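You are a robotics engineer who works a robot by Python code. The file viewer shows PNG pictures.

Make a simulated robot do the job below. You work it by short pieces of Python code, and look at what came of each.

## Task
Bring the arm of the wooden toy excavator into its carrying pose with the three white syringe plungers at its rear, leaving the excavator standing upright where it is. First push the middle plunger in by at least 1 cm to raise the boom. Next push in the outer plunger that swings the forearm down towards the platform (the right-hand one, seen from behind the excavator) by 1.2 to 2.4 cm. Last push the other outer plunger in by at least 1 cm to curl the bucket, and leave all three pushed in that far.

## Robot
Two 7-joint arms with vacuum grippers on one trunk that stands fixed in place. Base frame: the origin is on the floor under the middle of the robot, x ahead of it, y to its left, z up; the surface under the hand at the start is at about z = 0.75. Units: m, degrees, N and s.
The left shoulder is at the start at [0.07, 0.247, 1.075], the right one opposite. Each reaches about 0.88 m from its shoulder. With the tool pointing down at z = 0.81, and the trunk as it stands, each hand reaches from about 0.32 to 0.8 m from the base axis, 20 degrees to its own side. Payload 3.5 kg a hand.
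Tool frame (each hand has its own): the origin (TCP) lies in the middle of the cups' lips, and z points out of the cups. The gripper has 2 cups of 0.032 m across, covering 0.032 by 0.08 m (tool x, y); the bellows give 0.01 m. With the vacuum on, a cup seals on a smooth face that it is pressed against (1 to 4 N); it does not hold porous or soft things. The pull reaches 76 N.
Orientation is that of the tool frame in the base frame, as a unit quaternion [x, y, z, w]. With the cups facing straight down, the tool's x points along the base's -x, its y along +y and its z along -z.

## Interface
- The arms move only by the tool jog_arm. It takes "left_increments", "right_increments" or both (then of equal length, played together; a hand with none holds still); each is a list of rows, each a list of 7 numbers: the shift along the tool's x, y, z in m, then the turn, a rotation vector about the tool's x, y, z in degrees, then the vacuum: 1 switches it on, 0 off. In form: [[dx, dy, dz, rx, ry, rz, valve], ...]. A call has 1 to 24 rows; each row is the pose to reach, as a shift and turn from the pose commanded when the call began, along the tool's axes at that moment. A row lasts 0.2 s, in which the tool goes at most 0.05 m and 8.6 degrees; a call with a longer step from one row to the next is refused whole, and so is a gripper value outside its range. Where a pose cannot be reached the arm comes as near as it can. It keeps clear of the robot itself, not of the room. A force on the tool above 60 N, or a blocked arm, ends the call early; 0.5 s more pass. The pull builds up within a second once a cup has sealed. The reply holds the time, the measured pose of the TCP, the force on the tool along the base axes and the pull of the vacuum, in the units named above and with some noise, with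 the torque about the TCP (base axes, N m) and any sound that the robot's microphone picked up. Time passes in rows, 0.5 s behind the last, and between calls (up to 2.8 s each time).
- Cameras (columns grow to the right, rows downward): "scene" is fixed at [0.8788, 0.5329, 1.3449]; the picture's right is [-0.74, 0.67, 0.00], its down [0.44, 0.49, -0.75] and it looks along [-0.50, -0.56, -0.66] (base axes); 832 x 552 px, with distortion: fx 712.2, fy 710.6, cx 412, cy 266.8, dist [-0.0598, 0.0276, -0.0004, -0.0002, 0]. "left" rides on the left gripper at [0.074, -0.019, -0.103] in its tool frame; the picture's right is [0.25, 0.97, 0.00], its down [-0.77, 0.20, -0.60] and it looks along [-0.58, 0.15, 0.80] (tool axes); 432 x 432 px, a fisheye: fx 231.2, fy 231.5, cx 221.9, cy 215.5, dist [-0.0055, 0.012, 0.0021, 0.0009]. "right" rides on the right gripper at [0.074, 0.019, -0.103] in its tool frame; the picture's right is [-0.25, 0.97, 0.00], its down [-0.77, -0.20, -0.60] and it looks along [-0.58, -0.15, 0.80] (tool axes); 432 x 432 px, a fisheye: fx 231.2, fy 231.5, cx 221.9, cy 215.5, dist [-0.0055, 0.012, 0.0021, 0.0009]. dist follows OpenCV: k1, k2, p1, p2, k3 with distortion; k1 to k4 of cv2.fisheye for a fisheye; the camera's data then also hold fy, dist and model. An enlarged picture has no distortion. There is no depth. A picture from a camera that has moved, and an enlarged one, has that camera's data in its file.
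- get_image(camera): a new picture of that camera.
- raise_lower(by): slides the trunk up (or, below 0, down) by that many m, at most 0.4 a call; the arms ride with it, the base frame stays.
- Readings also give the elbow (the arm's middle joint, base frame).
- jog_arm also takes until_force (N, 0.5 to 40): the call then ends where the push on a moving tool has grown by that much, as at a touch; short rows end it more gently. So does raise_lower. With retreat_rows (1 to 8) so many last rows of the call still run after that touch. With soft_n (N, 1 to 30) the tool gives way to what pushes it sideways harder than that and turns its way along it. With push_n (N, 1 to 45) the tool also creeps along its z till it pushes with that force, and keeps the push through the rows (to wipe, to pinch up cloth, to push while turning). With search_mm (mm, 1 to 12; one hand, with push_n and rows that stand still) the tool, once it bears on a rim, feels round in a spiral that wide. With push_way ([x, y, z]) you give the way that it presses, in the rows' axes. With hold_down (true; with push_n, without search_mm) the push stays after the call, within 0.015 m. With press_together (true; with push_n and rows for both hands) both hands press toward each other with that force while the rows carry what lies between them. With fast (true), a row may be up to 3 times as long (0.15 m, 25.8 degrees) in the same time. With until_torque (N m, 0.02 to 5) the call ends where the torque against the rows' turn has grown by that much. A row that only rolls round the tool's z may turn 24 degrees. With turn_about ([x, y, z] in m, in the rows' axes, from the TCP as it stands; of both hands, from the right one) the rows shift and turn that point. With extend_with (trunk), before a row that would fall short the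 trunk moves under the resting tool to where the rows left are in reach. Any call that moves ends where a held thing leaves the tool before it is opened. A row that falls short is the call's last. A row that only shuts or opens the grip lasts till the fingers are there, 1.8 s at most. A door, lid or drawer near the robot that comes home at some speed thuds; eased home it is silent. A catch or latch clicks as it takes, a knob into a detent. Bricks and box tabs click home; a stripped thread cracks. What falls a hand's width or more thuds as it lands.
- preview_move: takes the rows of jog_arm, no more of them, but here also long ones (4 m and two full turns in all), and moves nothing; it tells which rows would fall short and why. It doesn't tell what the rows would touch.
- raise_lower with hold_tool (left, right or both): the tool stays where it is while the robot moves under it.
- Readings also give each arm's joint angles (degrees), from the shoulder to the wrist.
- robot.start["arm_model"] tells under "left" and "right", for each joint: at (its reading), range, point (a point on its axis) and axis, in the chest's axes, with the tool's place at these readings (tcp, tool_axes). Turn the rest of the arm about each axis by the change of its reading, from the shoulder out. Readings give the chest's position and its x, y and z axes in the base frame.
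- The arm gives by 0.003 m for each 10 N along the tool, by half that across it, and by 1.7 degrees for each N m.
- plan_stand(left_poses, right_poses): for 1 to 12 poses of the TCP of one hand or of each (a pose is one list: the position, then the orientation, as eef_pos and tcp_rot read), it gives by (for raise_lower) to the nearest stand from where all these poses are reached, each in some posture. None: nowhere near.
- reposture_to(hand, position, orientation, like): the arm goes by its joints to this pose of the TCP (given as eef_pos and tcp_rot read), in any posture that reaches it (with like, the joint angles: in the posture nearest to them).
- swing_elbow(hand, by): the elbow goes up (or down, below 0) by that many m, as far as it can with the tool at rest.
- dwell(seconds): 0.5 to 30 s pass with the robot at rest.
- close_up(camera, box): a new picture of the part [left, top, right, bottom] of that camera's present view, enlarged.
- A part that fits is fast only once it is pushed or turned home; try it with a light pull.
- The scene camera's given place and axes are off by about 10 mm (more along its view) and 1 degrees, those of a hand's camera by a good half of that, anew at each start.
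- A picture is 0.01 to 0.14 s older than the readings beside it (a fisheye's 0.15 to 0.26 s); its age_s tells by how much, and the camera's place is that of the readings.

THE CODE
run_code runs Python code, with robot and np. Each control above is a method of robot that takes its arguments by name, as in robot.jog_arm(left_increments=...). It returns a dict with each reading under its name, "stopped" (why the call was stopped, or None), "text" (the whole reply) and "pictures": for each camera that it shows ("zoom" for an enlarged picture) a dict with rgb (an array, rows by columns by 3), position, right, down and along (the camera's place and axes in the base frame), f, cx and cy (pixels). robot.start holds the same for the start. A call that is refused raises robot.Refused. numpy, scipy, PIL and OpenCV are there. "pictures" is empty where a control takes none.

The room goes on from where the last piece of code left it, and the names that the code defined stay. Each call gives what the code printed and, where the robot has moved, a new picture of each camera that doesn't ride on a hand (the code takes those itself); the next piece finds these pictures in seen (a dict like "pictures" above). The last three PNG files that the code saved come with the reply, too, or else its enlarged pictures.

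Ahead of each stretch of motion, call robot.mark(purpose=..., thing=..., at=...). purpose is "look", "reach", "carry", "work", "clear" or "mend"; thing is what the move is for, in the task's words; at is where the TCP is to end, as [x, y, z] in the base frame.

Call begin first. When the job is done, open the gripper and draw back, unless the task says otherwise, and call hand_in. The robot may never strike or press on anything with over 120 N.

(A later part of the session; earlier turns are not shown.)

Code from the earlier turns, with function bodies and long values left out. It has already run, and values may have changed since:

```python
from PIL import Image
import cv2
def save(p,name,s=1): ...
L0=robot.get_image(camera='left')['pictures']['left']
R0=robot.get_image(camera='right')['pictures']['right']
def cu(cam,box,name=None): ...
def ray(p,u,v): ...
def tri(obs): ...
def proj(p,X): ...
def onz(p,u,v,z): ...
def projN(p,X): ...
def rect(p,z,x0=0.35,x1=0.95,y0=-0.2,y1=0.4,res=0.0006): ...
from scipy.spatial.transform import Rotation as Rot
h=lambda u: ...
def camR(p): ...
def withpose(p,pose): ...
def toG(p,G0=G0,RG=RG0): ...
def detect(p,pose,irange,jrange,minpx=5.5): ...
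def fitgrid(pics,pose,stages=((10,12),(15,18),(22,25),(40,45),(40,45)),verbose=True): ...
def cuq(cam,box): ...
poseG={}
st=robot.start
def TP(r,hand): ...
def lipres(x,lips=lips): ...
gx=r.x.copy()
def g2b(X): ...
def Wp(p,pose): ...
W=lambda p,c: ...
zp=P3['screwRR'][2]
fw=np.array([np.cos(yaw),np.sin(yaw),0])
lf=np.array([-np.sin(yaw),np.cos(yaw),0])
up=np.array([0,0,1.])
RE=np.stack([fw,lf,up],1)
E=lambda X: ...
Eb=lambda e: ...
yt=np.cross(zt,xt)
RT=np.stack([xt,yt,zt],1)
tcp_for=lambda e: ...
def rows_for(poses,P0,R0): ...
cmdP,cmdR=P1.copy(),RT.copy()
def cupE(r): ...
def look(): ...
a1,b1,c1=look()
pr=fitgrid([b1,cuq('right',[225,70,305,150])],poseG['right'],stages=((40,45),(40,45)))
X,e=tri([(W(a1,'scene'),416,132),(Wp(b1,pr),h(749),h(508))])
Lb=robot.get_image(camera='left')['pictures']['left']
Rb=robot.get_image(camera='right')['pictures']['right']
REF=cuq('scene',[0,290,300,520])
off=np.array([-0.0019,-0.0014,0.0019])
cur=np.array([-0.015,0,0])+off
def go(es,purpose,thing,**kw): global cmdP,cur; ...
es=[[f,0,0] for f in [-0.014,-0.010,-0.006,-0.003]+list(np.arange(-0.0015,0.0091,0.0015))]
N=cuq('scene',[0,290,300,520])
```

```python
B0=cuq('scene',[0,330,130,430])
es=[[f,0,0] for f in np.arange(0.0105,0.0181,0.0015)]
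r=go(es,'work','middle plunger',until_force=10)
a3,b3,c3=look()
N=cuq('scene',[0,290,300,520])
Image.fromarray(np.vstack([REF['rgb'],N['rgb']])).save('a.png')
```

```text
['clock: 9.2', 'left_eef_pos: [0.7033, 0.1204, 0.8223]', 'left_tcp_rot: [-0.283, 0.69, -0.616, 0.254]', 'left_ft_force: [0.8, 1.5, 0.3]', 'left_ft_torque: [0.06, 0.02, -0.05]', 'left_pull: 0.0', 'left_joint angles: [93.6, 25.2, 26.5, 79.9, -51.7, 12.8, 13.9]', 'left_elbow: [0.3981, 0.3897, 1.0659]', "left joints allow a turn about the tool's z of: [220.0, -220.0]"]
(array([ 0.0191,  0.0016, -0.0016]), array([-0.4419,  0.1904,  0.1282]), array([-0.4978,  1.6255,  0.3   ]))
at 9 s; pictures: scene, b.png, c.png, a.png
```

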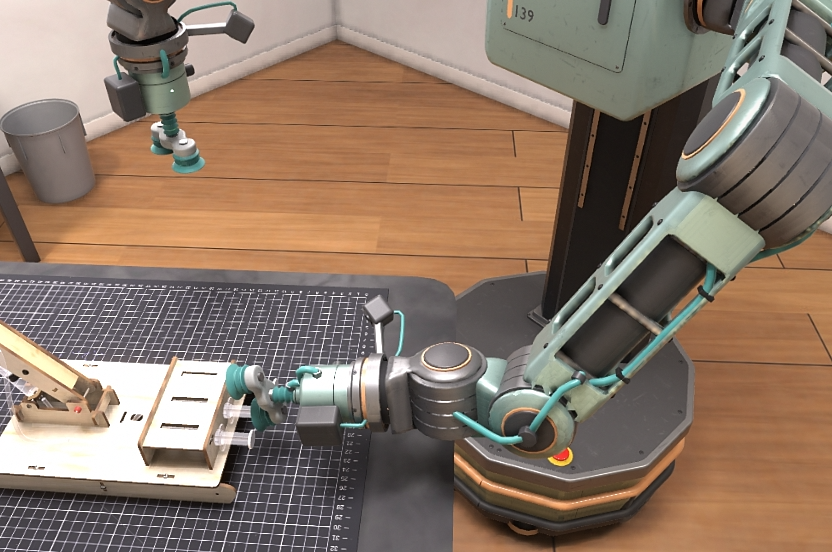

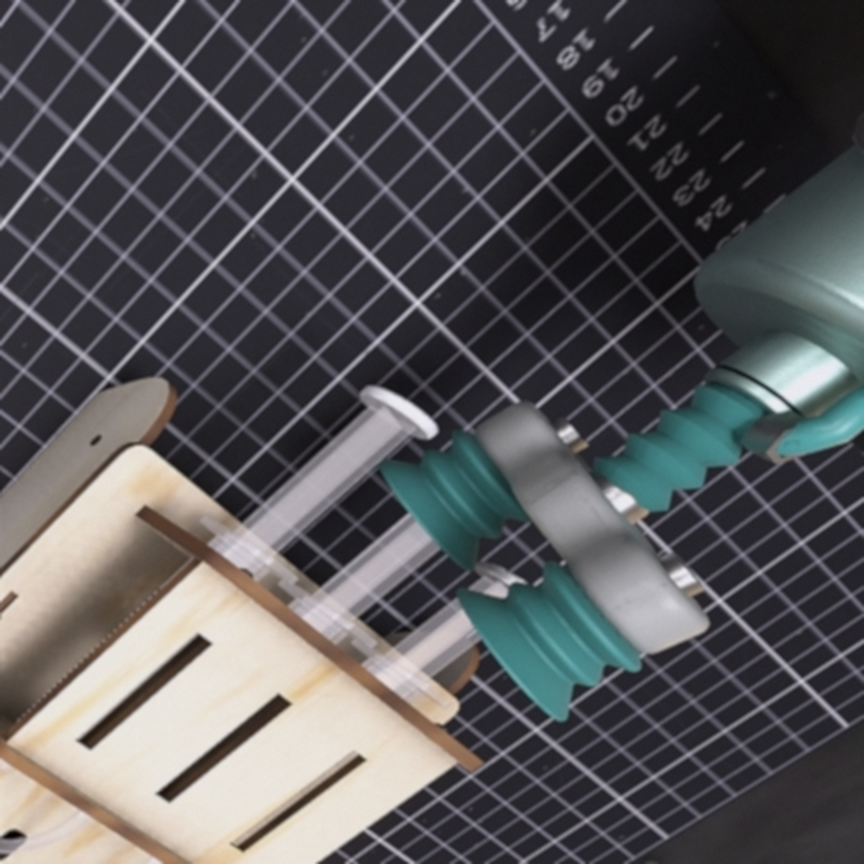

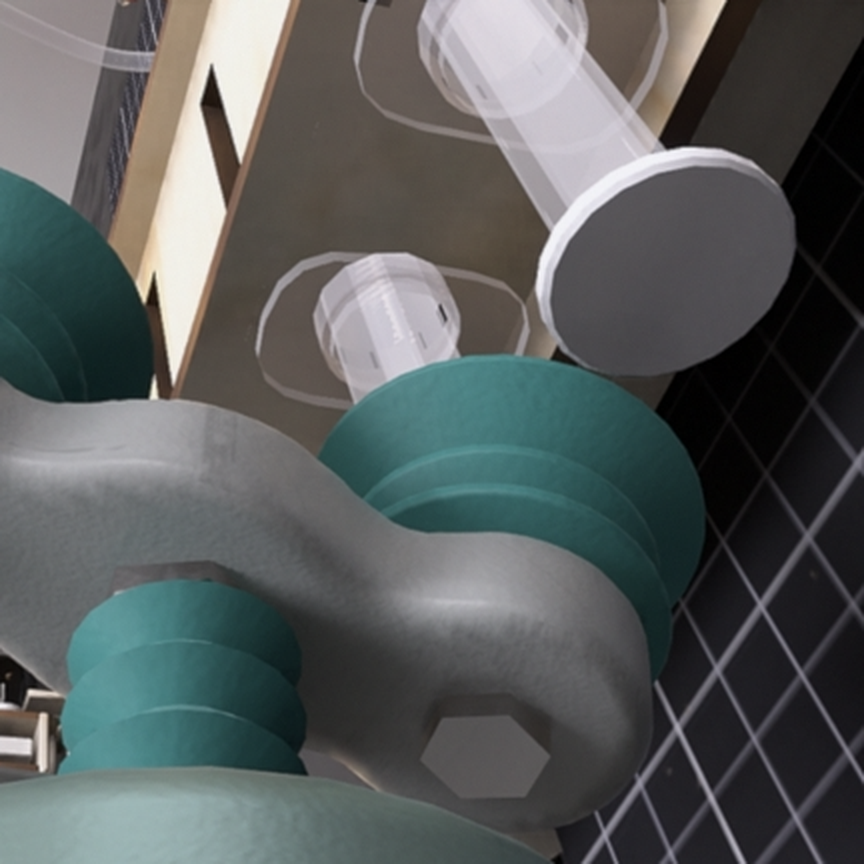

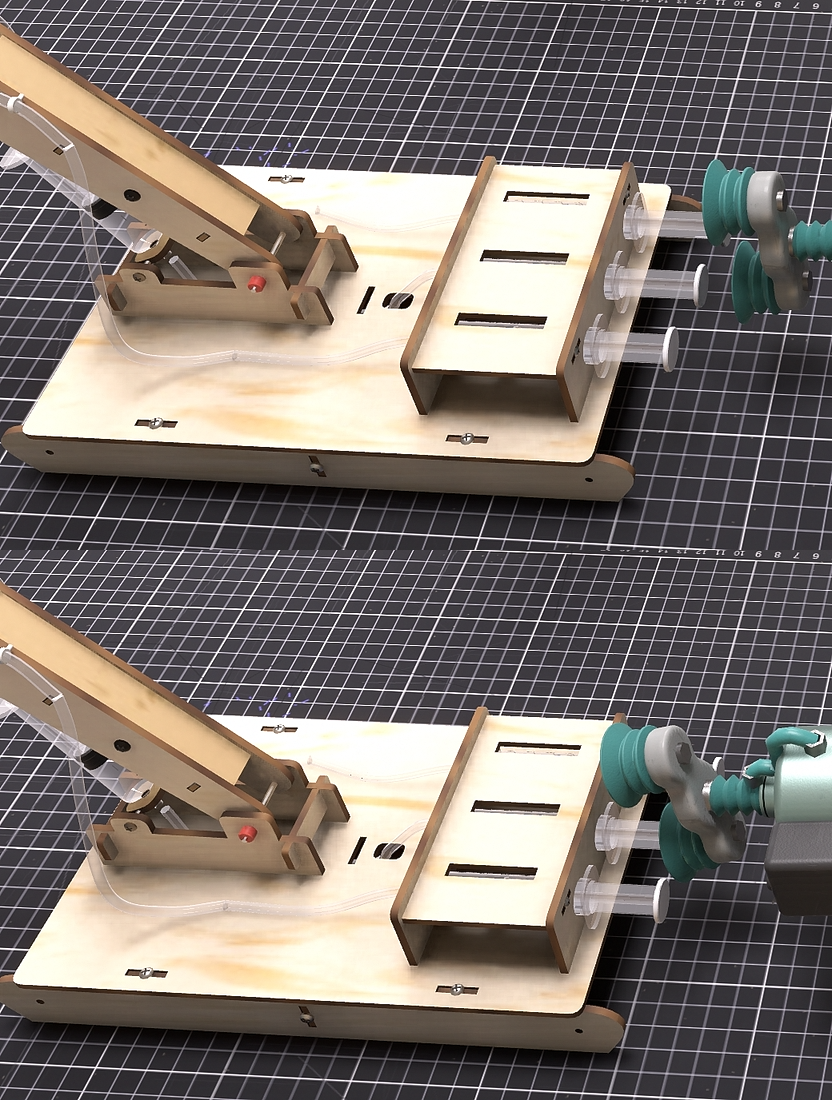

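```python
def track(p0,p1,u,v,w=14,s=40):
    g0=p0['rgb'].astype(np.float32).mean(2);g1=p1['rgb'].astype(np.float32).mean(2)
    T=g0[v-w:v+w+1,u-w:u+w+1];x0=max(0,u-w-s);y0=max(0,v-w-s)
    m=cv2.matchTemplate(g1[y0:v+w+s+1,x0:u+w+s+1],T,cv2.TM_CCOEFF_NORMED);j,i=np.unravel_index(m.argmax(),m.shape)
    sp=lambda a,b,c:0.5*(a-c)/(a-2*b+c)
    if 0<i<m.shape[1]-1 and 0<j<m.shape[0]-1: return x0+i+w+sp(*m[j,i-1:i+2]),y0+j+w+sp(*m[j-1:j+2,i]),m.max()
    return x0+i+w,y0+j+w,0
def shift(N):
    q=W(REF,'scene');out=[]
    for nme,(u,v) in {'FR':(286,179),'FL':(156,422),'RL':(467,438)}.items():
        a,b,c=track(REF,N,u,v);d=E(onz(q,a,b,zp))-E(onz(q,u,v,zp));print(nme,(d*1000).round(1),round(float(c),2));out.append(d)
    return out
shift(N)
X,e=tri([(W(N,'scene'),674,291),(Wp(b3,pr),h(428),h(517))]);print('low cup',E(X),e)
X,e=tri([(W(N,'scene'),620,215),(Wp(b3,pr),h(511),h(655))]);print('up cup',E(X),e)
rP,rR=TP(st,'right')
def rpose(f,l,t,tf=0,z=0.0135):
    R=np.stack([-fw,lf,-up],1)
    R=Rot.from_rotvec(-lf*np.radians(tf)).as_matrix()@Rot.from_rotvec(fw*np.radians(t)).as_matrix()@R
    return Eb([f,l,z]),R
print(RE.T@rpose(0.08,0,15,5)[1][:,2])
for l in (-0.008,-0.016,-0.024):
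  for t in (8,12,15,18,22):
    P,R=rpose(0.079,l,t,3)
    print(l,t,robot.preview_move(right_increments=rows_for([(P+up*0.03,R),(P,R)],rP,rR))['text'])
```

```text
FR [3.2 0.1 0. ] 0.93
FL [3.7 0.1 0. ] 0.96
RL [3.6 0.6 0. ] 0.97
low cup [ 0.0108  0.0011 -0.0025] [np.float64(0.8), np.float64(0.8)]
up cup [0.0258 0.0006 0.0421] [np.float64(0.4), np.float64(0.4)]
[ 0.0842  0.2588 -0.9623]
-0.008 8 right hand would fall short: row 1, 2 (row 1: joint 2 at its end (1 is at the shoulder); short by 0.03 m and 6.0 degrees; no clear posture reaches the last pose from here; it does with the tool turned by [21.0, -21.0, 2.0] degrees about the base axes; with extend_with the robot looks for a place from which the rows are in reach)
-0.008 12 right hand would fall short: row 1, 2 (row 1: joint 2 at its end (1 is at the shoulder); short by 0.014 m and 3.0 degrees; no clear posture reaches the last pose from here; it does with the tool turned by [21.0, -21.0, 2.0] degrees about the base axes; with extend_with the robot looks for a place from which the rows are in reach)
-0.008 15 right hand would fall short: row 2 (row 2: joint 2 at its end (1 is at the shoulder); short by 0.02 m and 0.0 degrees; the last pose is in reach with the trunk moved by -0.05 m; with extend_with the robot looks for a place from which the rows are in reach)
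-0.008 18 every row is in reach
-0.008 22 every row is in reach
-0.016 8 right hand would fall short: row 1, 2 (row 1: joint 2 at its end (1 is at the shoulder); short by 0.02 m and 4.0 degrees; no clear posture reaches the last pose from here; it does with the tool turned by [21.0, -21.0, 2.0] degrees about the base axes; with extend_with the robot looks for a place from which the rows are in reach)
-0.016 12 right hand would fall short: row 1, 2 (row 1: joint 2 at its end (1 is at the shoulder); short by 0.017 m and 4.0 degrees; the last pose is in reach with the trunk moved by -0.1 m; with extend_with the robot looks for a place from which the rows are in reach)
-0.016 15 right hand would fall short: row 2 (row 2: joint 2 at its end (1 is at the shoulder); short by 0.03 m and 0.0 degrees; another posture of the arm reaches the last pose; with extend_with the robot looks for a place from which the rows are in reach)
-0.016 18 every row is in reach
-0.016 22 every row is in reach
-0.024 8 right hand would fall short: row 1, 2 (row 1: joint 2 at its end (1 is at the shoulder); short by 0.01 m and 2.0 degrees; no clear posture reaches the last pose from here; it does with the tool turned by [21.0, -21.0, 2.0] degrees about the base axes; with extend_with the robot looks for a place from which the rows are in reach)
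-0.024 12 right hand would fall short: row 1, 2 (row 1: joint 2 at its end (1 is at the shoulder); short by 0.006 m and 1.0 degrees; another posture of the arm reaches the last pose; with extend_with the robot looks for a place from which the rows are in reach)
-0.024 15 every row is in reach
-0.024 18 every row is in reach
-0.024 22 every row is in reach
at 9 s; pictures: scene
```

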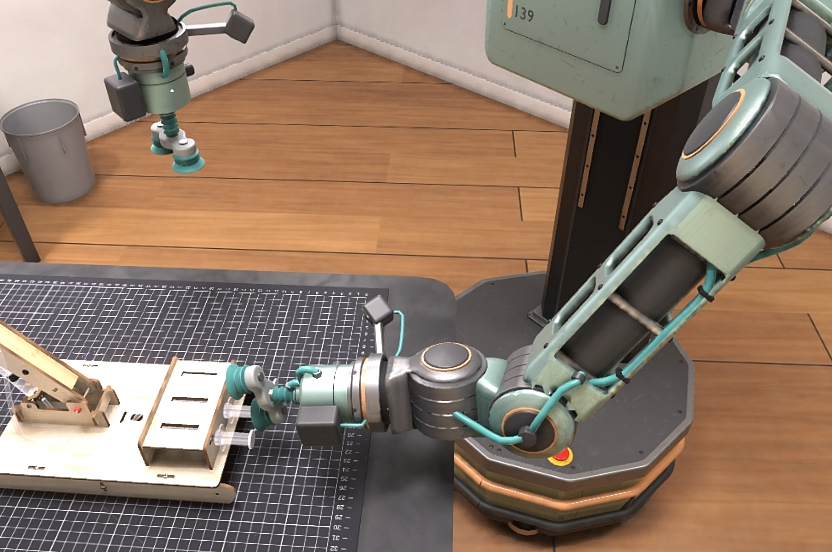

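```python
Pc,RH=rpose(0.078,-0.006,22,3,z=0.0285)
Ph=Pc+up*0.010
rv=Rot.from_matrix(rR.T@RH).as_rotvec();n=16;posesR=[]
k1=rP+(Ph-rP)*np.array([.4,.4,.1]);k2=Ph+up*0.06-lf*0.02
for k in range(1,n+1):
    t=k/n;s=t*t*(3-2*t);tr=min(1,k/(n-3));sr=tr*tr*(3-2*tr)
    posesR.append(((1-s)**3*rP+3*s*(1-s)**2*k1+3*s*s*(1-s)*k2+s**3*Ph,rR@Rot.from_rotvec(rv*sr).as_matrix()))
rowsR=rows_for(posesR,rP,rR)
ext=[(Pc,RH),(Eb([0.078,0.0007,0.0213]),RH),(Eb([0.0785,0.005,0.008]),RH),(Eb([0.0785,0.008,0.0]),RH)]
print(robot.preview_move(right_increments=rows_for(posesR+ext,rP,rR))['text'])
print(np.array([E(P) for P,R in posesR]))
print('cam',E(ext[2][0]+RH@[0.074,0.019,-0.103]))
```

```text
right hand would fall short: row 20 (row 20: joint 2 at its end (1 is at the shoulder); short by 0.007 m and 0.0 degrees; another posture of the arm reaches the last pose; with extend_with the robot looks for a place from which the rows are in reach)
[[ 0.1196 -0.2025  0.1487]
 [ 0.118  -0.1948  0.1475]
 [ 0.1153 -0.1827  0.1453]
 [ 0.1118 -0.1667  0.1419]
 [ 0.1075 -0.1478  0.1369]
 [ 0.1027 -0.1267  0.1303]
 [ 0.0977 -0.1048  0.122 ]
 [ 0.0928 -0.0832  0.1122]
 [ 0.0883 -0.0632  0.101 ]
 [ 0.0845 -0.0457  0.0891]
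 [ 0.0817 -0.0315  0.0768]
 [ 0.0797 -0.0208  0.0651]
 [ 0.0786 -0.0135  0.0546]
 [ 0.0781 -0.009   0.0461]
 [ 0.078  -0.0067  0.0405]
 [ 0.078  -0.006   0.0385]]
cam [-0.0008 -0.016   0.1066]
at 9 s; pictures: scene
```

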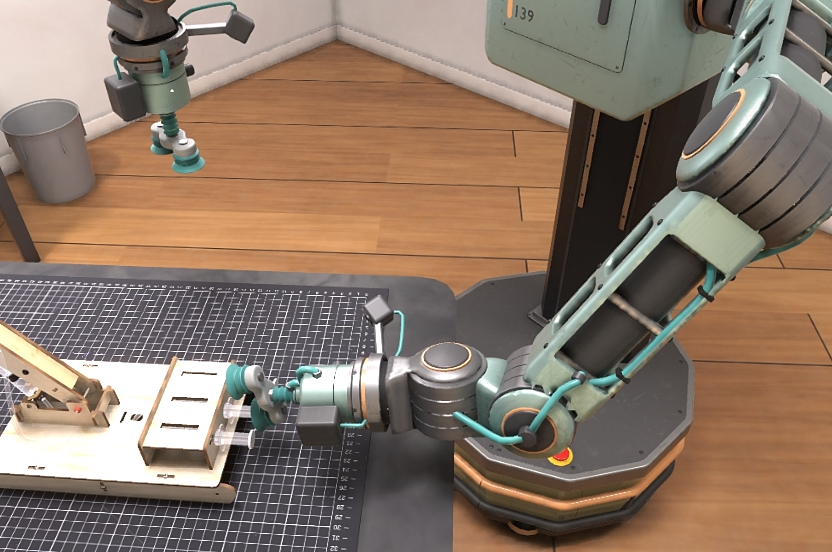

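```python
Pc,RH=rpose(0.078,-0.0065,24,4,z=0.0298)
Ph=Pc+up*0.010
rv=Rot.from_matrix(rR.T@RH).as_rotvec();n=16;posesR=[]
k1=rP+(Ph-rP)*np.array([.4,.4,.1]);k2=Ph+up*0.06-lf*0.02
for k in range(1,n+1):
    t=k/n;s=t*t*(3-2*t);tr=min(1,k/(n-3));sr=tr*tr*(3-2*tr)
    posesR.append(((1-s)**3*rP+3*s*(1-s)**2*k1+3*s*s*(1-s)*k2+s**3*Ph,rR@Rot.from_rotvec(rv*sr).as_matrix()))
ext=[(Pc,RH),(Eb([0.078,0.0007,0.0213]),RH),(Eb([0.0785,0.005,0.008]),RH),(Eb([0.0785,0.008,0.0]),RH)]
tx=robot.preview_move(right_increments=rows_for(posesR+ext,rP,rR))['text'];print(tx)
if tx.startswith('every'):
    robot.mark(purpose='reach',thing='wooden toy excavator',at=[float(v) for v in Ph])
    r=robot.jog_arm(right_increments=rows_for(posesR,rP,rR));print(r['text'])
    rP,rR=Ph.copy(),RH.copy()
    print(E(r['right_eef_pos']),cupE(r))
    a4=cuq('scene',[130,290,310,450]);save(a4,'a.png')
    save(robot.get_image(camera='right')['pictures']['right'],'b.png',2)
    save(robot.get_image(camera='left')['pictures']['left'],'c.png',2)
```

```text
every row is in reach
clock: 12.9
left_eef_pos: [0.7029, 0.1202, 0.8223]
left_tcp_rot: [-0.283, 0.69, -0.616, 0.254]
left_ft_force: [-0.9, 0.9, -0.1]
left_ft_torque: [0.01, 0.05, 0.02]
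left_pull: 0.0
left_joint angles: [93.7, 25.3, 26.5, 80.0, -51.7, 12.9, 13.8]
left_elbow: [0.3981, 0.3897, 1.0659]
right_eef_pos: [0.7381, 0.0752, 0.8386]
right_tcp_rot: [0.367, 0.906, 0.18, 0.111]
right_ft_force: [0.4, 0.0, -0.1]
right_ft_torque: [0.01, -0.01, 0.03]
right_pull: 0.0
right_joint angles: [102.5, -18.4, 31.8, 37.5, 25.6, -37.4, 42.6]
right_elbow: [0.3989, -0.1213, 1.1228]
right joints allow a turn about the tool's z of: [160.0, -250.0]
trunk travel left (down, up): [-0.571, 0.269]
chest position: [0.0, 0.0004, 1.0743]
chest axes: [[1.0, 0.0, 0.0], [0.0, 1.0, -0.0003], [0.0, 0.0003, 1.0]]
[ 0.0784 -0.0058  0.0385] (array([ 0.0189,  0.0011, -0.0016]), array([-0.4419,  0.1904,  0.1282]), array([-1.2728, -0.0022, -0.1   ]))
at 13 s; pictures: scene, a.png, b.png, c.png
```

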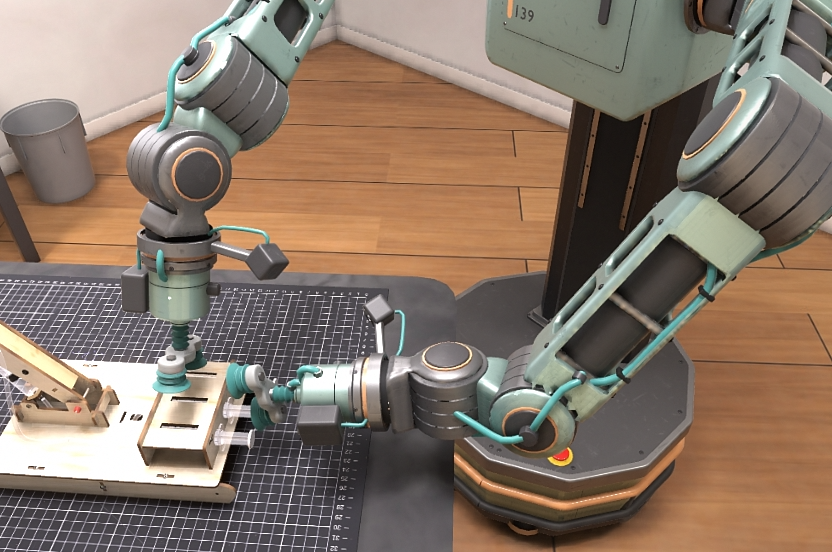

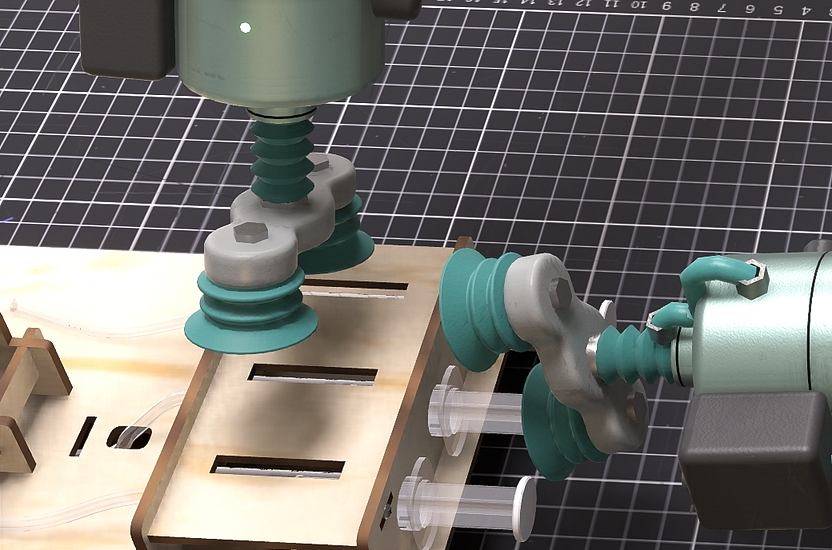

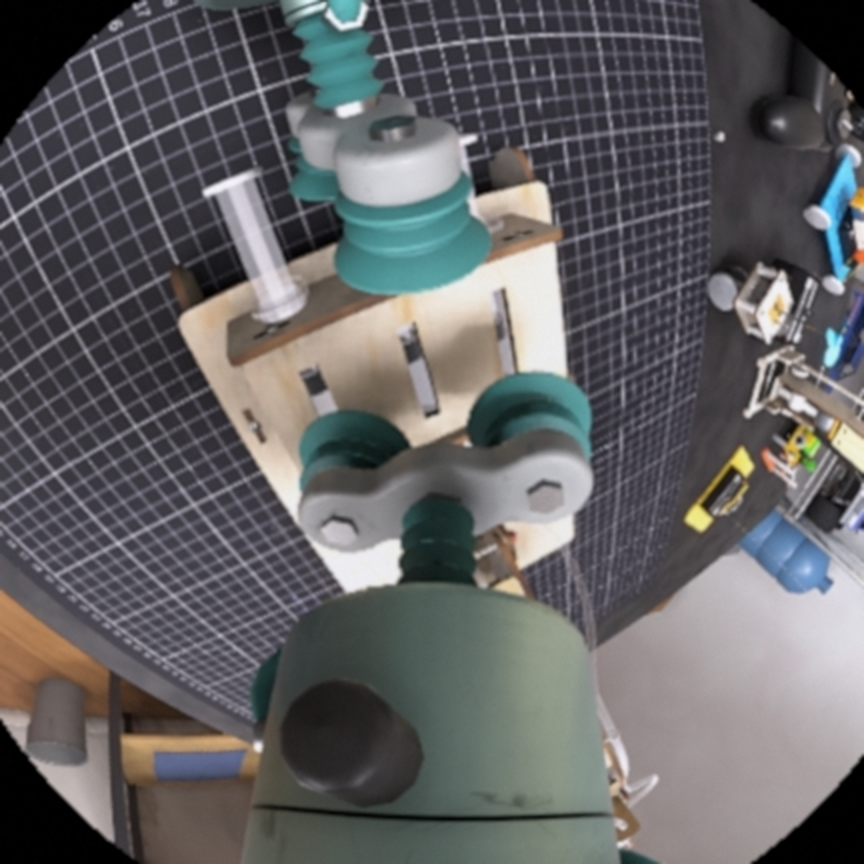

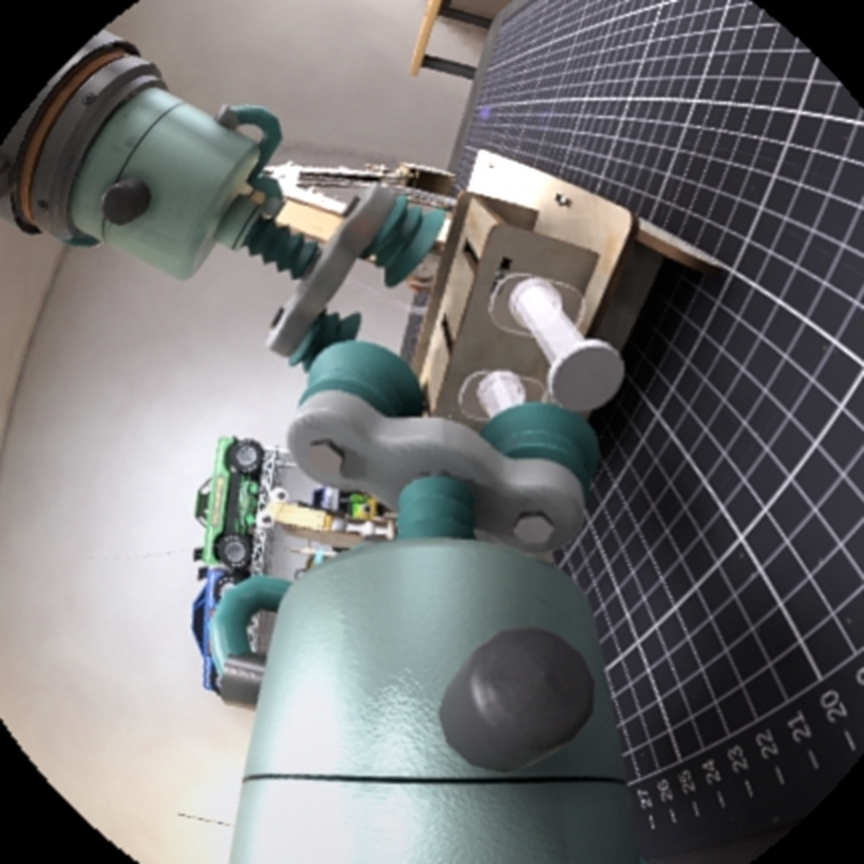

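```python
mount={}
for c,p in (('left',L0),('right',R0)):
    q=W(p,c);mount[c]=(camR(p).T@(q['position']-p['position']),camR(p).T@camR(q))
RGb=Rot.from_euler('z',gx[3]).as_matrix()
def guess(p,c):
    R=camR(p);P=p['position']+R@mount[c][0];R=R@mount[c][1]
    return np.r_[RGb.T@(P-gx[:3])/gx[4],Rot.from_matrix(RGb.T@R).as_rotvec()]
def handpose(c):
    p=robot.get_image(camera=c)['pictures'][c];g=guess(p,c)
    x=fitgrid([p],g,stages=((40,45),)*4);print(c,(x-g).round(4));return p,x
Rf,xr=handpose('right');Lf,xl=handpose('left')
X,e=tri([(W(a4,'scene'),251,231),(Wp(Rf,xr),h(546),h(495))]);print('bolt+',E(X),e,'expected',E(rP+rR@[0,.024,-.0274]))
X,e=tri([(W(a4,'scene'),314,160),(Wp(Rf,xr),h(338),h(531))]);print('bolt-',E(X),e,'expected',E(rP+rR@[0,-.024,-.0274]))
X,e=tri([(Wp(Lf,xl),h(588),h(376)),(Wp(Rf,xr),h(232),h(179))]);print('capA',E(X),e)
save(cuq('right',[130,120,280,240]),'a.png',2)
```

```text
[475] rms 0.1451101764589457 med 0.08906212670659386
right [ 0.0006  0.0008  0.0012 -0.0029  0.0015  0.    ]
[182] rms 0.09116980673004693 med 0.051472079642366
left [-0.0004 -0.0005  0.002  -0.0003  0.007  -0.0024]
bolt+ [0.0748 0.0048 0.0754] [np.float64(0.0), np.float64(0.0)] expected [0.0756 0.0043 0.0745]
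bolt- [ 0.0761 -0.0394  0.0558] [np.float64(0.3), np.float64(0.3)] expected [ 0.0769 -0.0396  0.055 ]
capA [ 0.0004 -0.0304 -0.0001] [np.float64(0.2), np.float64(0.2)]
at 13 s; pictures: a.png
```

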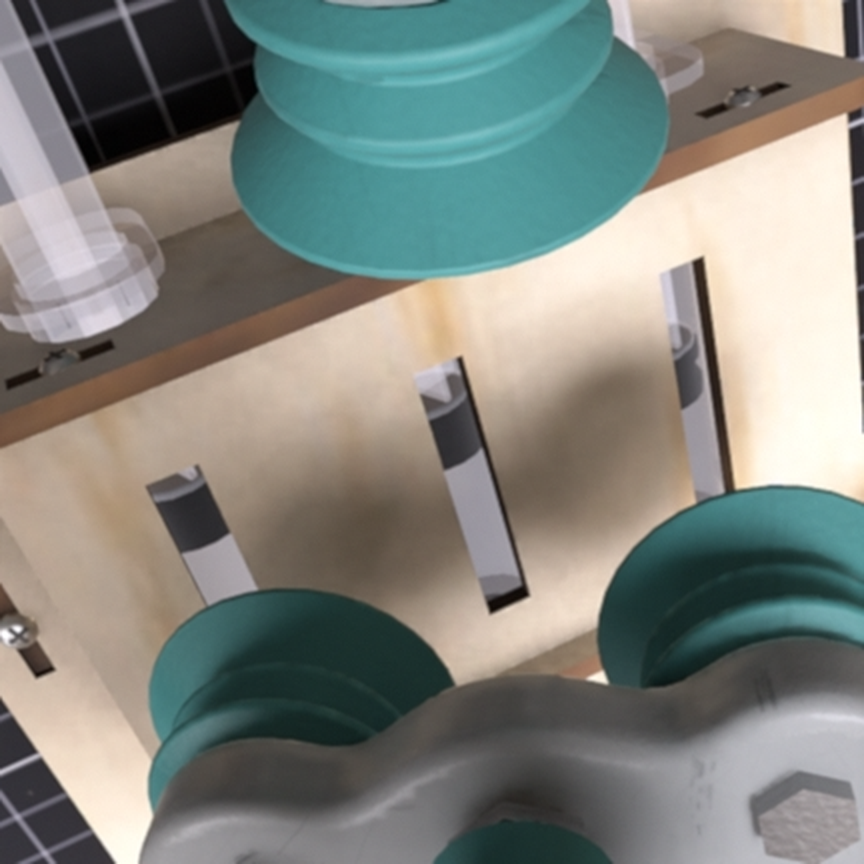

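```python
wp=[[0.078,-0.0065,0.036],[0.078,-0.0065,0.032],[0.078,-0.0065,0.029],[0.078,-0.0043,0.0266],[0.078,-0.0021,0.0242],[0.078,0.0001,0.0218],
[0.078,0.0008,0.0195],[0.0782,0.0015,0.0172],[0.0783,0.0022,0.0149],[0.0784,0.0029,0.0126],[0.0785,0.0036,0.0103],[0.0785,0.0043,0.008]]
def goR(wp,purpose,**kw):
    global rP
    poses=[(Eb(e),RH) for e in wp]
    robot.mark(purpose=purpose,thing='wooden toy excavator',at=[float(v) for v in poses[-1][0]])
    r=robot.jog_arm(right_increments=rows_for(poses,rP,rR),**kw);print(r['text'])
    rP=np.array(r['right_eef_pos']) if r['stopped'] else poses[-1][0]
    print(r['stopped'],E(r['right_eef_pos']),RE.T@r['right_ft_force'],cupE(r));return r
r=goR(wp,'work',until_force=22)
N=cuq('scene',[0,290,300,520]);shift(N);save(N,'a.png')
Rf,xr=handpose('right');Lf,xl=handpose('left');save(Rf,'b.png',2);save(Lf,'c.png',2)
```

```text
clock: 15.8
left_eef_pos: [0.7029, 0.1197, 0.8213]
left_tcp_rot: [-0.283, 0.69, -0.616, 0.254]
left_ft_force: [-1.1, 0.9, -1.4]
left_ft_torque: [-0.01, 0.02, -0.02]
left_pull: 0.0
left_joint angles: [93.6, 25.2, 26.5, 79.9, -51.7, 12.9, 13.8]
left_elbow: [0.3981, 0.3897, 1.0659]
right_eef_pos: [0.7465, 0.0826, 0.8113]
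right_tcp_rot: [0.368, 0.906, 0.178, 0.111]
right_ft_force: [2.3, 2.4, 6.4]
right_ft_torque: [-0.18, 0.23, 0.02]
right_pull: 0.1
right_joint angles: [95.2, -22.0, 26.3, 26.0, 23.8, -42.0, 43.1]
right_elbow: [0.3974, -0.1009, 1.0762]
right joints allow a turn about the tool's z of: [140.0, -240.0]
trunk travel left (down, up): [-0.571, 0.269]
chest position: [-0.0004, 0.0019, 1.0746]
chest axes: [[1.0, 0.0001, 0.0005], [-0.0001, 1.0, -0.0004], [-0.0005, 0.0004, 1.0]]
None [0.079  0.0054 0.0112] [-0.0765  3.3233  6.4   ] (array([ 0.0193,  0.0008, -0.0026]), array([-0.4419,  0.1904,  0.1282]), array([-1.414 , -0.1439, -1.4   ]))
FR [3.6 0.1 0. ] 0.92
FL [3.9 0.1 0. ] 0.94
RL [3.9 0.4 0. ] 0.89
[388] rms 0.14147160982298215 med 0.08372791411031244
right [ 0.0005 -0.0003  0.0018 -0.0044  0.0009  0.003 ]
[182] rms 0.08945305659000377 med 0.05620172771342169
left [-0.0005  0.0003  0.0015  0.0018  0.0045 -0.0042]
at 16 s; pictures: scene, a.png, b.png, c.png
```

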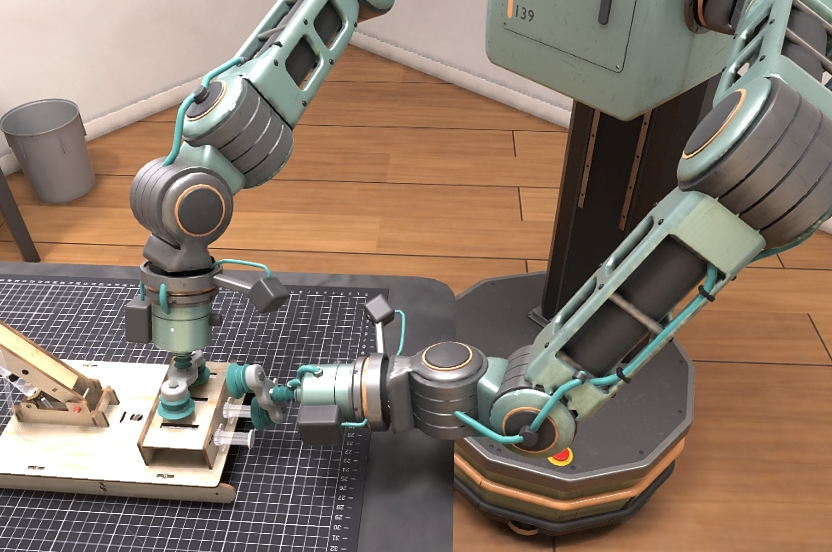

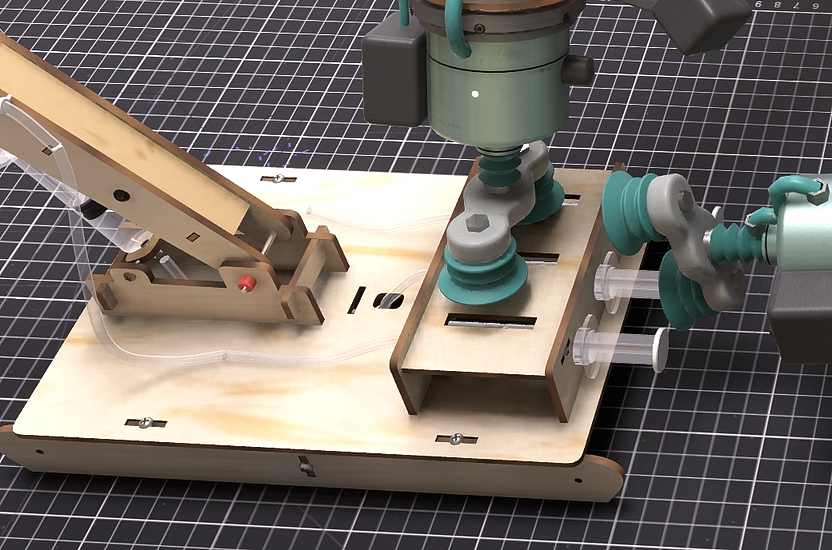

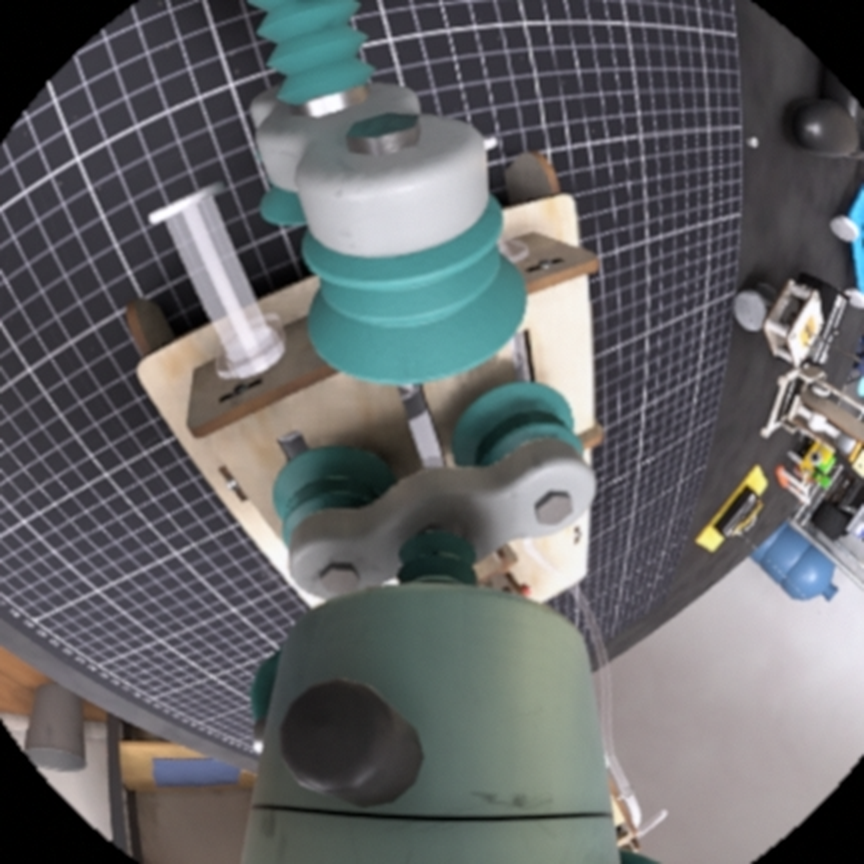

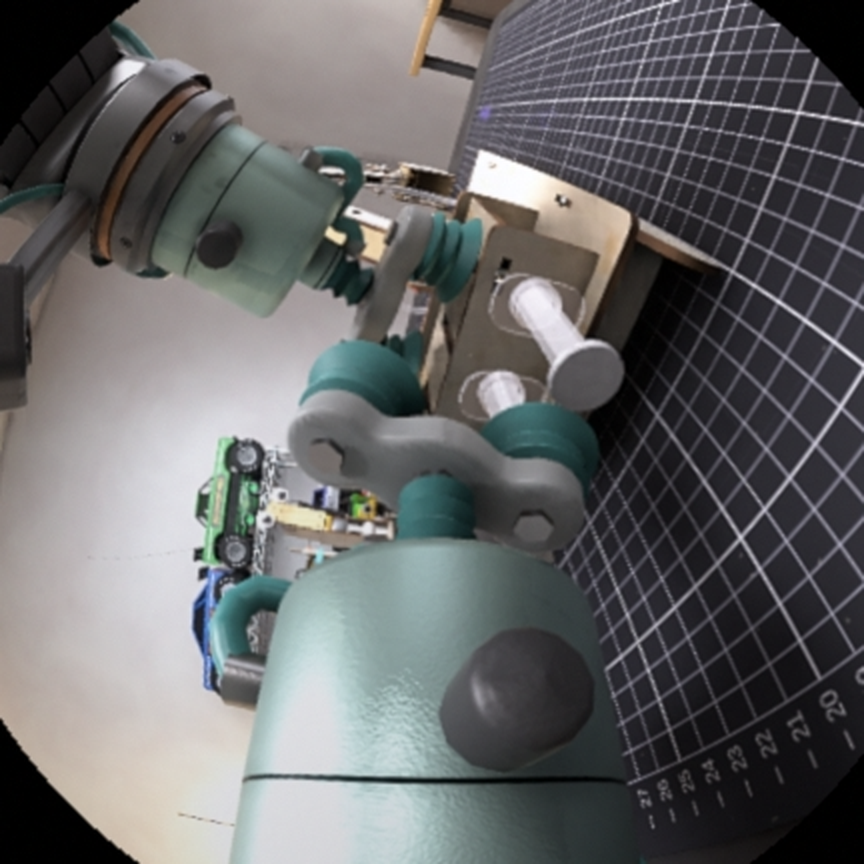

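```python
r=goR([[0.0785,0.0049,0.007],[0.0785,0.0055,0.006],[0.0785,0.006,0.005]],'work')
def status():
    global N,Rf,xr,Lf,xl
    N=cuq('scene',[0,290,300,520]);s=shift(N);save(N,'a.png')
    Rf,xr=handpose('right');Lf,xl=handpose('left');save(Rf,'b.png',2);save(Lf,'c.png',2);return s
if 8<r['right_ft_force'][2]<25:
    r=go([[f,0,0.001] for f in np.arange(0.0195,0.0271,0.0015)],'work','middle plunger')
    print(RE.T@r['right_ft_force'])
status();
```

```text
clock: 16.6
left_eef_pos: [0.7018, 0.1208, 0.8225]
left_tcp_rot: [-0.282, 0.69, -0.615, 0.255]
left_ft_force: [-0.7, 2.3, -0.7]
left_ft_torque: [0.02, 0.06, 0.03]
left_pull: 0.0
left_joint angles: [93.6, 25.2, 26.5, 79.9, -51.7, 12.9, 13.8]
left_elbow: [0.401, 0.3849, 1.0719]
right_eef_pos: [0.7464, 0.082, 0.8099]
right_tcp_rot: [0.37, 0.906, 0.176, 0.11]
right_ft_force: [-0.9, -1.6, 10.7]
right_ft_torque: [-0.3, 0.36, 0.03]
right_pull: 0.1
right_joint angles: [93.9, -22.7, 24.8, 23.5, 23.3, -43.6, 43.6]
right_elbow: [0.3969, -0.0999, 1.0693]
right joints allow a turn about the tool's z of: [140.0, -240.0]
trunk travel left (down, up): [-0.571, 0.269]
chest position: [-0.0016, -0.001, 1.075]
chest axes: [[1.0, -0.0003, 0.0014], [0.0003, 1.0, 0.0002], [-0.0014, -0.0002, 1.0]]
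None [0.0794 0.0049 0.0098] [ 0.4981 -1.7669 10.7   ] (array([ 0.0177,  0.0009, -0.0014]), array([-0.4591,  0.1501,  0.3072]), array([-2.1233,  1.1277, -0.7   ]))
['clock: 18.0', 'left_eef_pos: [0.7075, 0.1157, 0.8223]', 'left_tcp_rot: [-0.283, 0.691, -0.615, 0.255]', 'left_ft_force: [-4.3, 3.3, -0.5]', 'left_ft_torque: [0.04, 0.06, 0.01]', 'left_pull: 0.2', 'left_joint angles: [93.4, 24.4, 27.1, 78.7, -50.8, 12.8, 14.9]', 'left_elbow: [0.4046, 0.3825, 1.0665]', "left joints allow a turn about the tool's z of: [240.0, -220.0]"]
(array([ 0.0253,  0.0013, -0.0016]), array([-0.5588,  0.1084,  0.2607]), array([-5.3728, -0.7165, -0.5   ]))
[ 1.3483 -2.7554 10.3   ]
FR [3.5 0.1 0. ] 0.93
FL [4.  0.1 0. ] 0.95
RL [4.  0.5 0. ] 0.9
[385] rms 0.14304448653119115 med 0.08319478421972804
right [-0.0002 -0.001   0.0015 -0.0031  0.0009  0.0029]
[181] rms 0.09457737691522798 med 0.05902551156936653
left [-0.0019 -0.0005  0.003   0.0003  0.0049 -0.004 ]
at 18 s; pictures: scene, a.png, b.png, c.png
```

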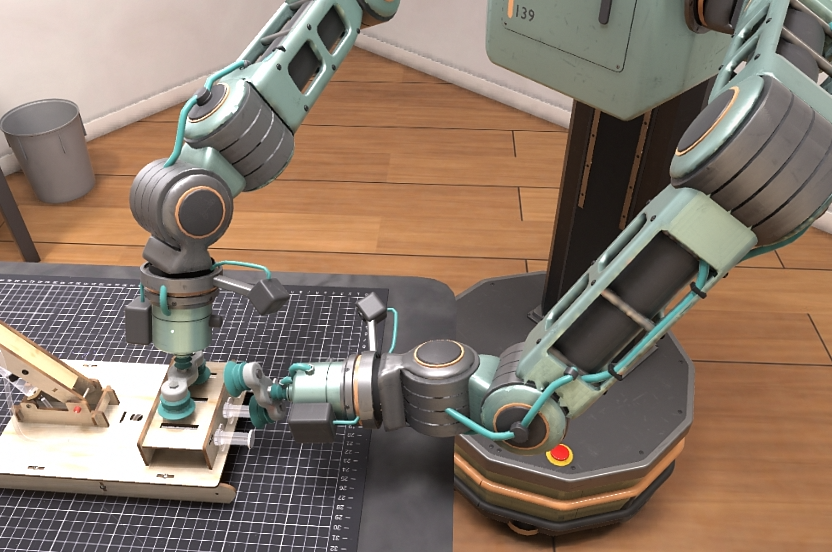

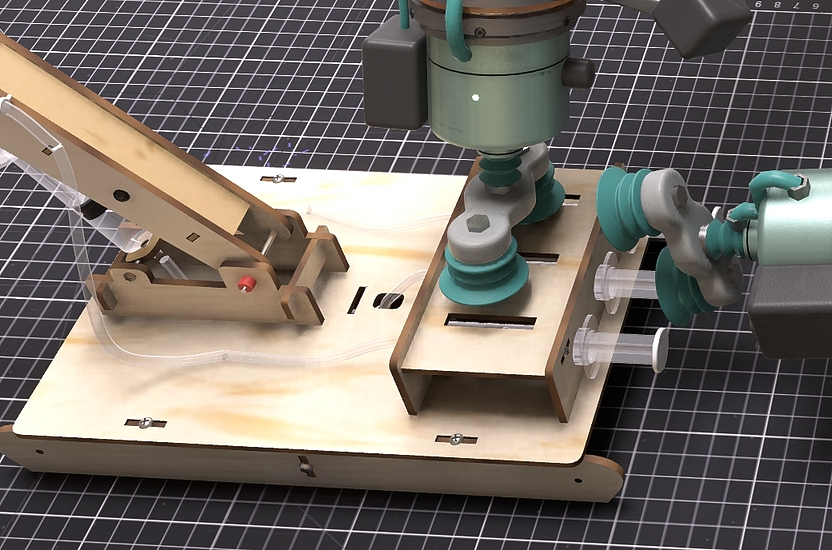

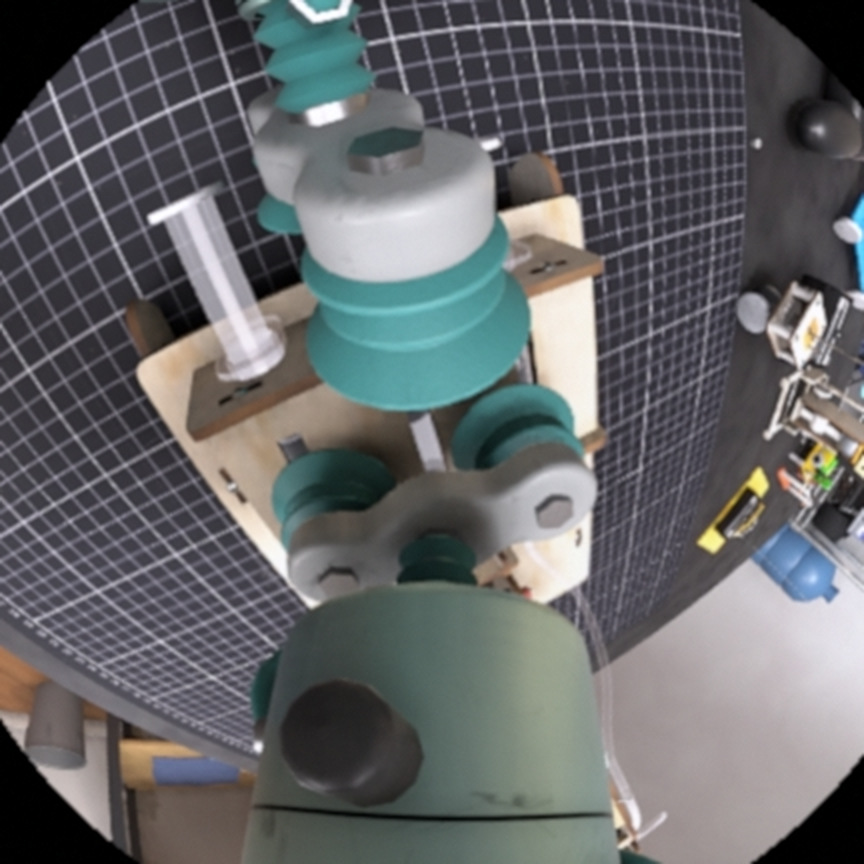

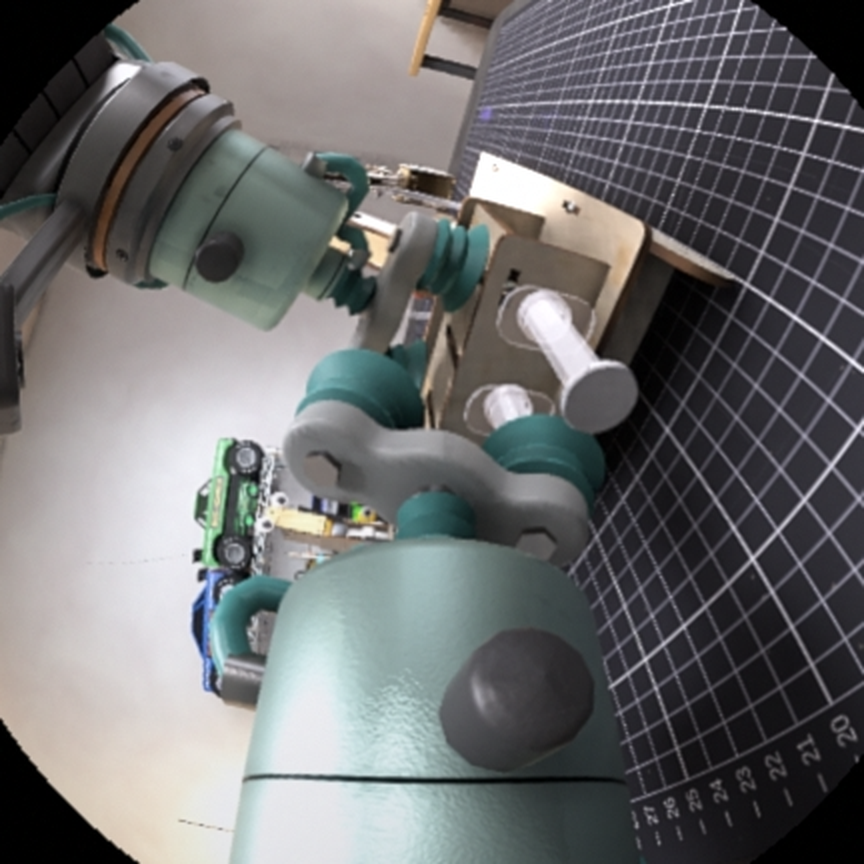

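```python
sN=W(N,'scene');qL=Wp(Lf,xl);qR=Wp(Rf,xr)
Pr,Rr=TP(r,'right')
X,e=tri([(sN,589,71),(qL,h(217),h(258))]);print('knob tip',E(X),e,Rr.T@(X-Pr))
X,e=tri([(sN,669,285),(qL,h(543),h(463))]);print('low cup',E(X),e)
X,e=tri([(sN,615,208),(qR,h(418),h(332))]);print('up cup',E(X),e)
def circ(P,R,c,rad,n=60):
    a=np.linspace(0,2*np.pi,n);return P+(np.array(c)+np.stack([rad*np.cos(a),rad*np.sin(a),0*a],1))@R.T
def overlay(q,curves,name,s=1):
    im=cv2.resize(q['rgb'],None,fx=s,fy=s,interpolation=cv2.INTER_CUBIC).copy()
    for C in curves: cv2.polylines(im,[(((projN(q,C)+.5)*s-.5)*16).astype(np.int32)],False,(255,0,0),1,cv2.LINE_AA,4)
    Image.fromarray(im).save(name)
cs=[circ(Pr,Rr,[0,0,-0.058],0.0265),circ(Pr,Rr,[0,0,-0.085],0.0265)]
overlay(sN,cs,'a.png');overlay(Wp(cuq('left',[60,60,260,260]),xl),cs,'b.png',2)
```

```text
knob tip [ 0.0388 -0.0314  0.0864] [np.float64(0.5), np.float64(0.5)] [ 0.0352 -0.0018 -0.0871]
low cup [ 0.014  -0.0015 -0.0028] [np.float64(0.5), np.float64(0.5)]
up cup [ 0.0288 -0.0017  0.0435] [np.float64(0.4), np.float64(0.4)]
at 18 s; pictures: a.png, b.png
```

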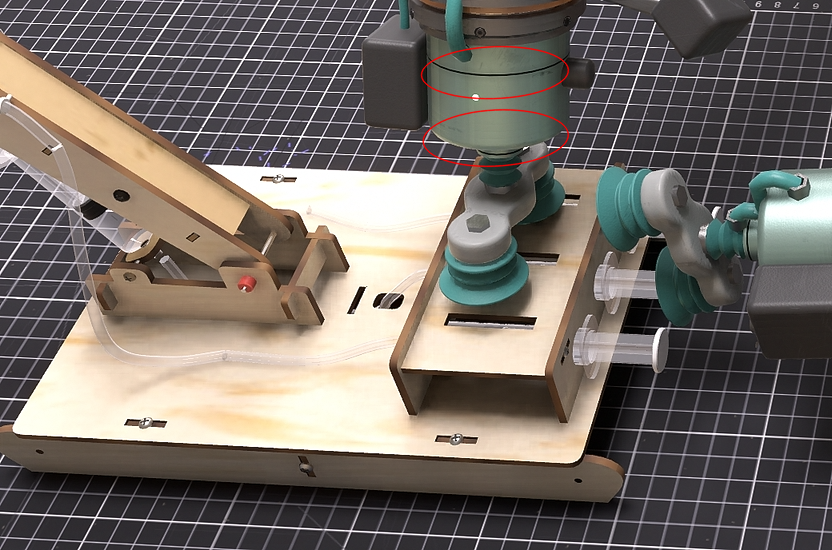

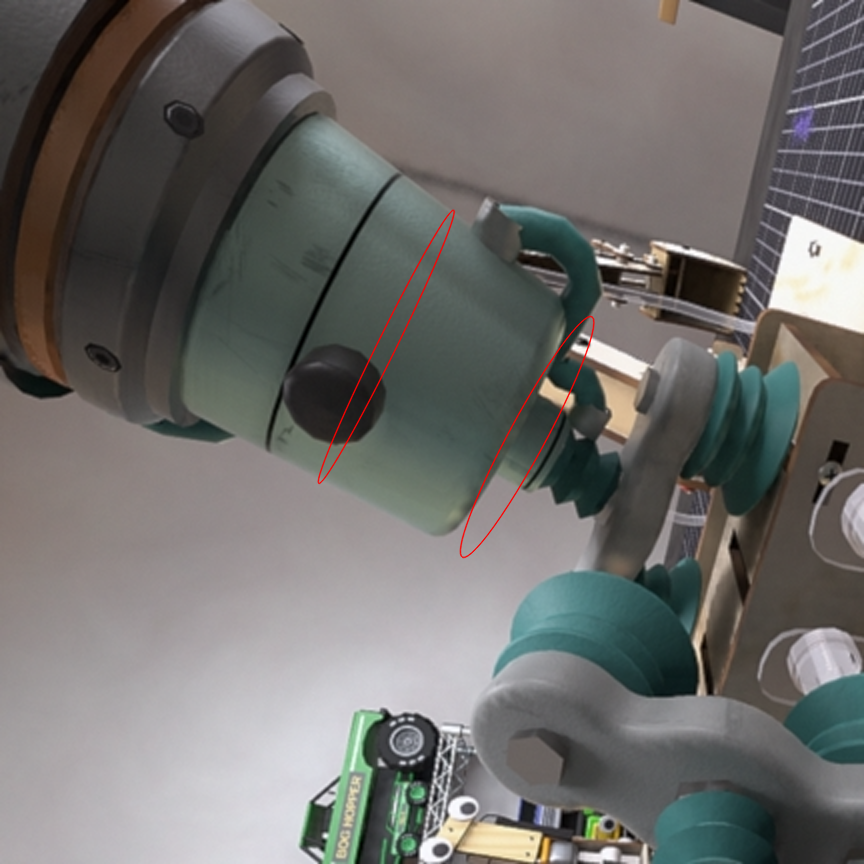

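```python
N5=N
r=go([[f,0,0.001] for f in np.arange(0.0285,0.0376,0.0015)],'work','middle plunger',until_force=10)
print(RE.T@r['right_ft_force'])
status();
```

```text
['clock: 19.8', 'left_eef_pos: [0.7132, 0.11, 0.8233]', 'left_tcp_rot: [-0.284, 0.691, -0.614, 0.255]', 'left_ft_force: [-8.7, 8.4, 3.0]', 'left_ft_torque: [0.22, 0.24, -0.01]', 'left_pull: 0.0', 'left_joint angles: [93.2, 23.4, 27.6, 77.3, -49.7, 12.9, 15.9]', 'left_elbow: [0.4052, 0.3753, 1.0662]', "left joints allow a turn about the tool's z of: [240.0, -220.0]"]
(array([ 0.0333,  0.0013, -0.0006]), array([-0.6669,  0.005 ,  0.2114]), array([-12.0911,  -0.2332,   3.    ]))
[3.7453 1.35   8.8   ]
FR [4.9 0.  0. ] 0.87
FL [ 5.9 -0.   0. ] 0.96
RL [5.9 1.  0. ] 0.9
[391] rms 0.14420098038214635 med 0.08445169367358574
right [ 0.0014 -0.0015  0.0018 -0.0041  0.0003  0.0017]
[177] rms 0.09073754764709886 med 0.058081602179782976
left [-0.0011 -0.0006  0.0026 -0.0001  0.0054 -0.0058]
at 20 s; pictures: scene, a.png, b.png, c.png
```

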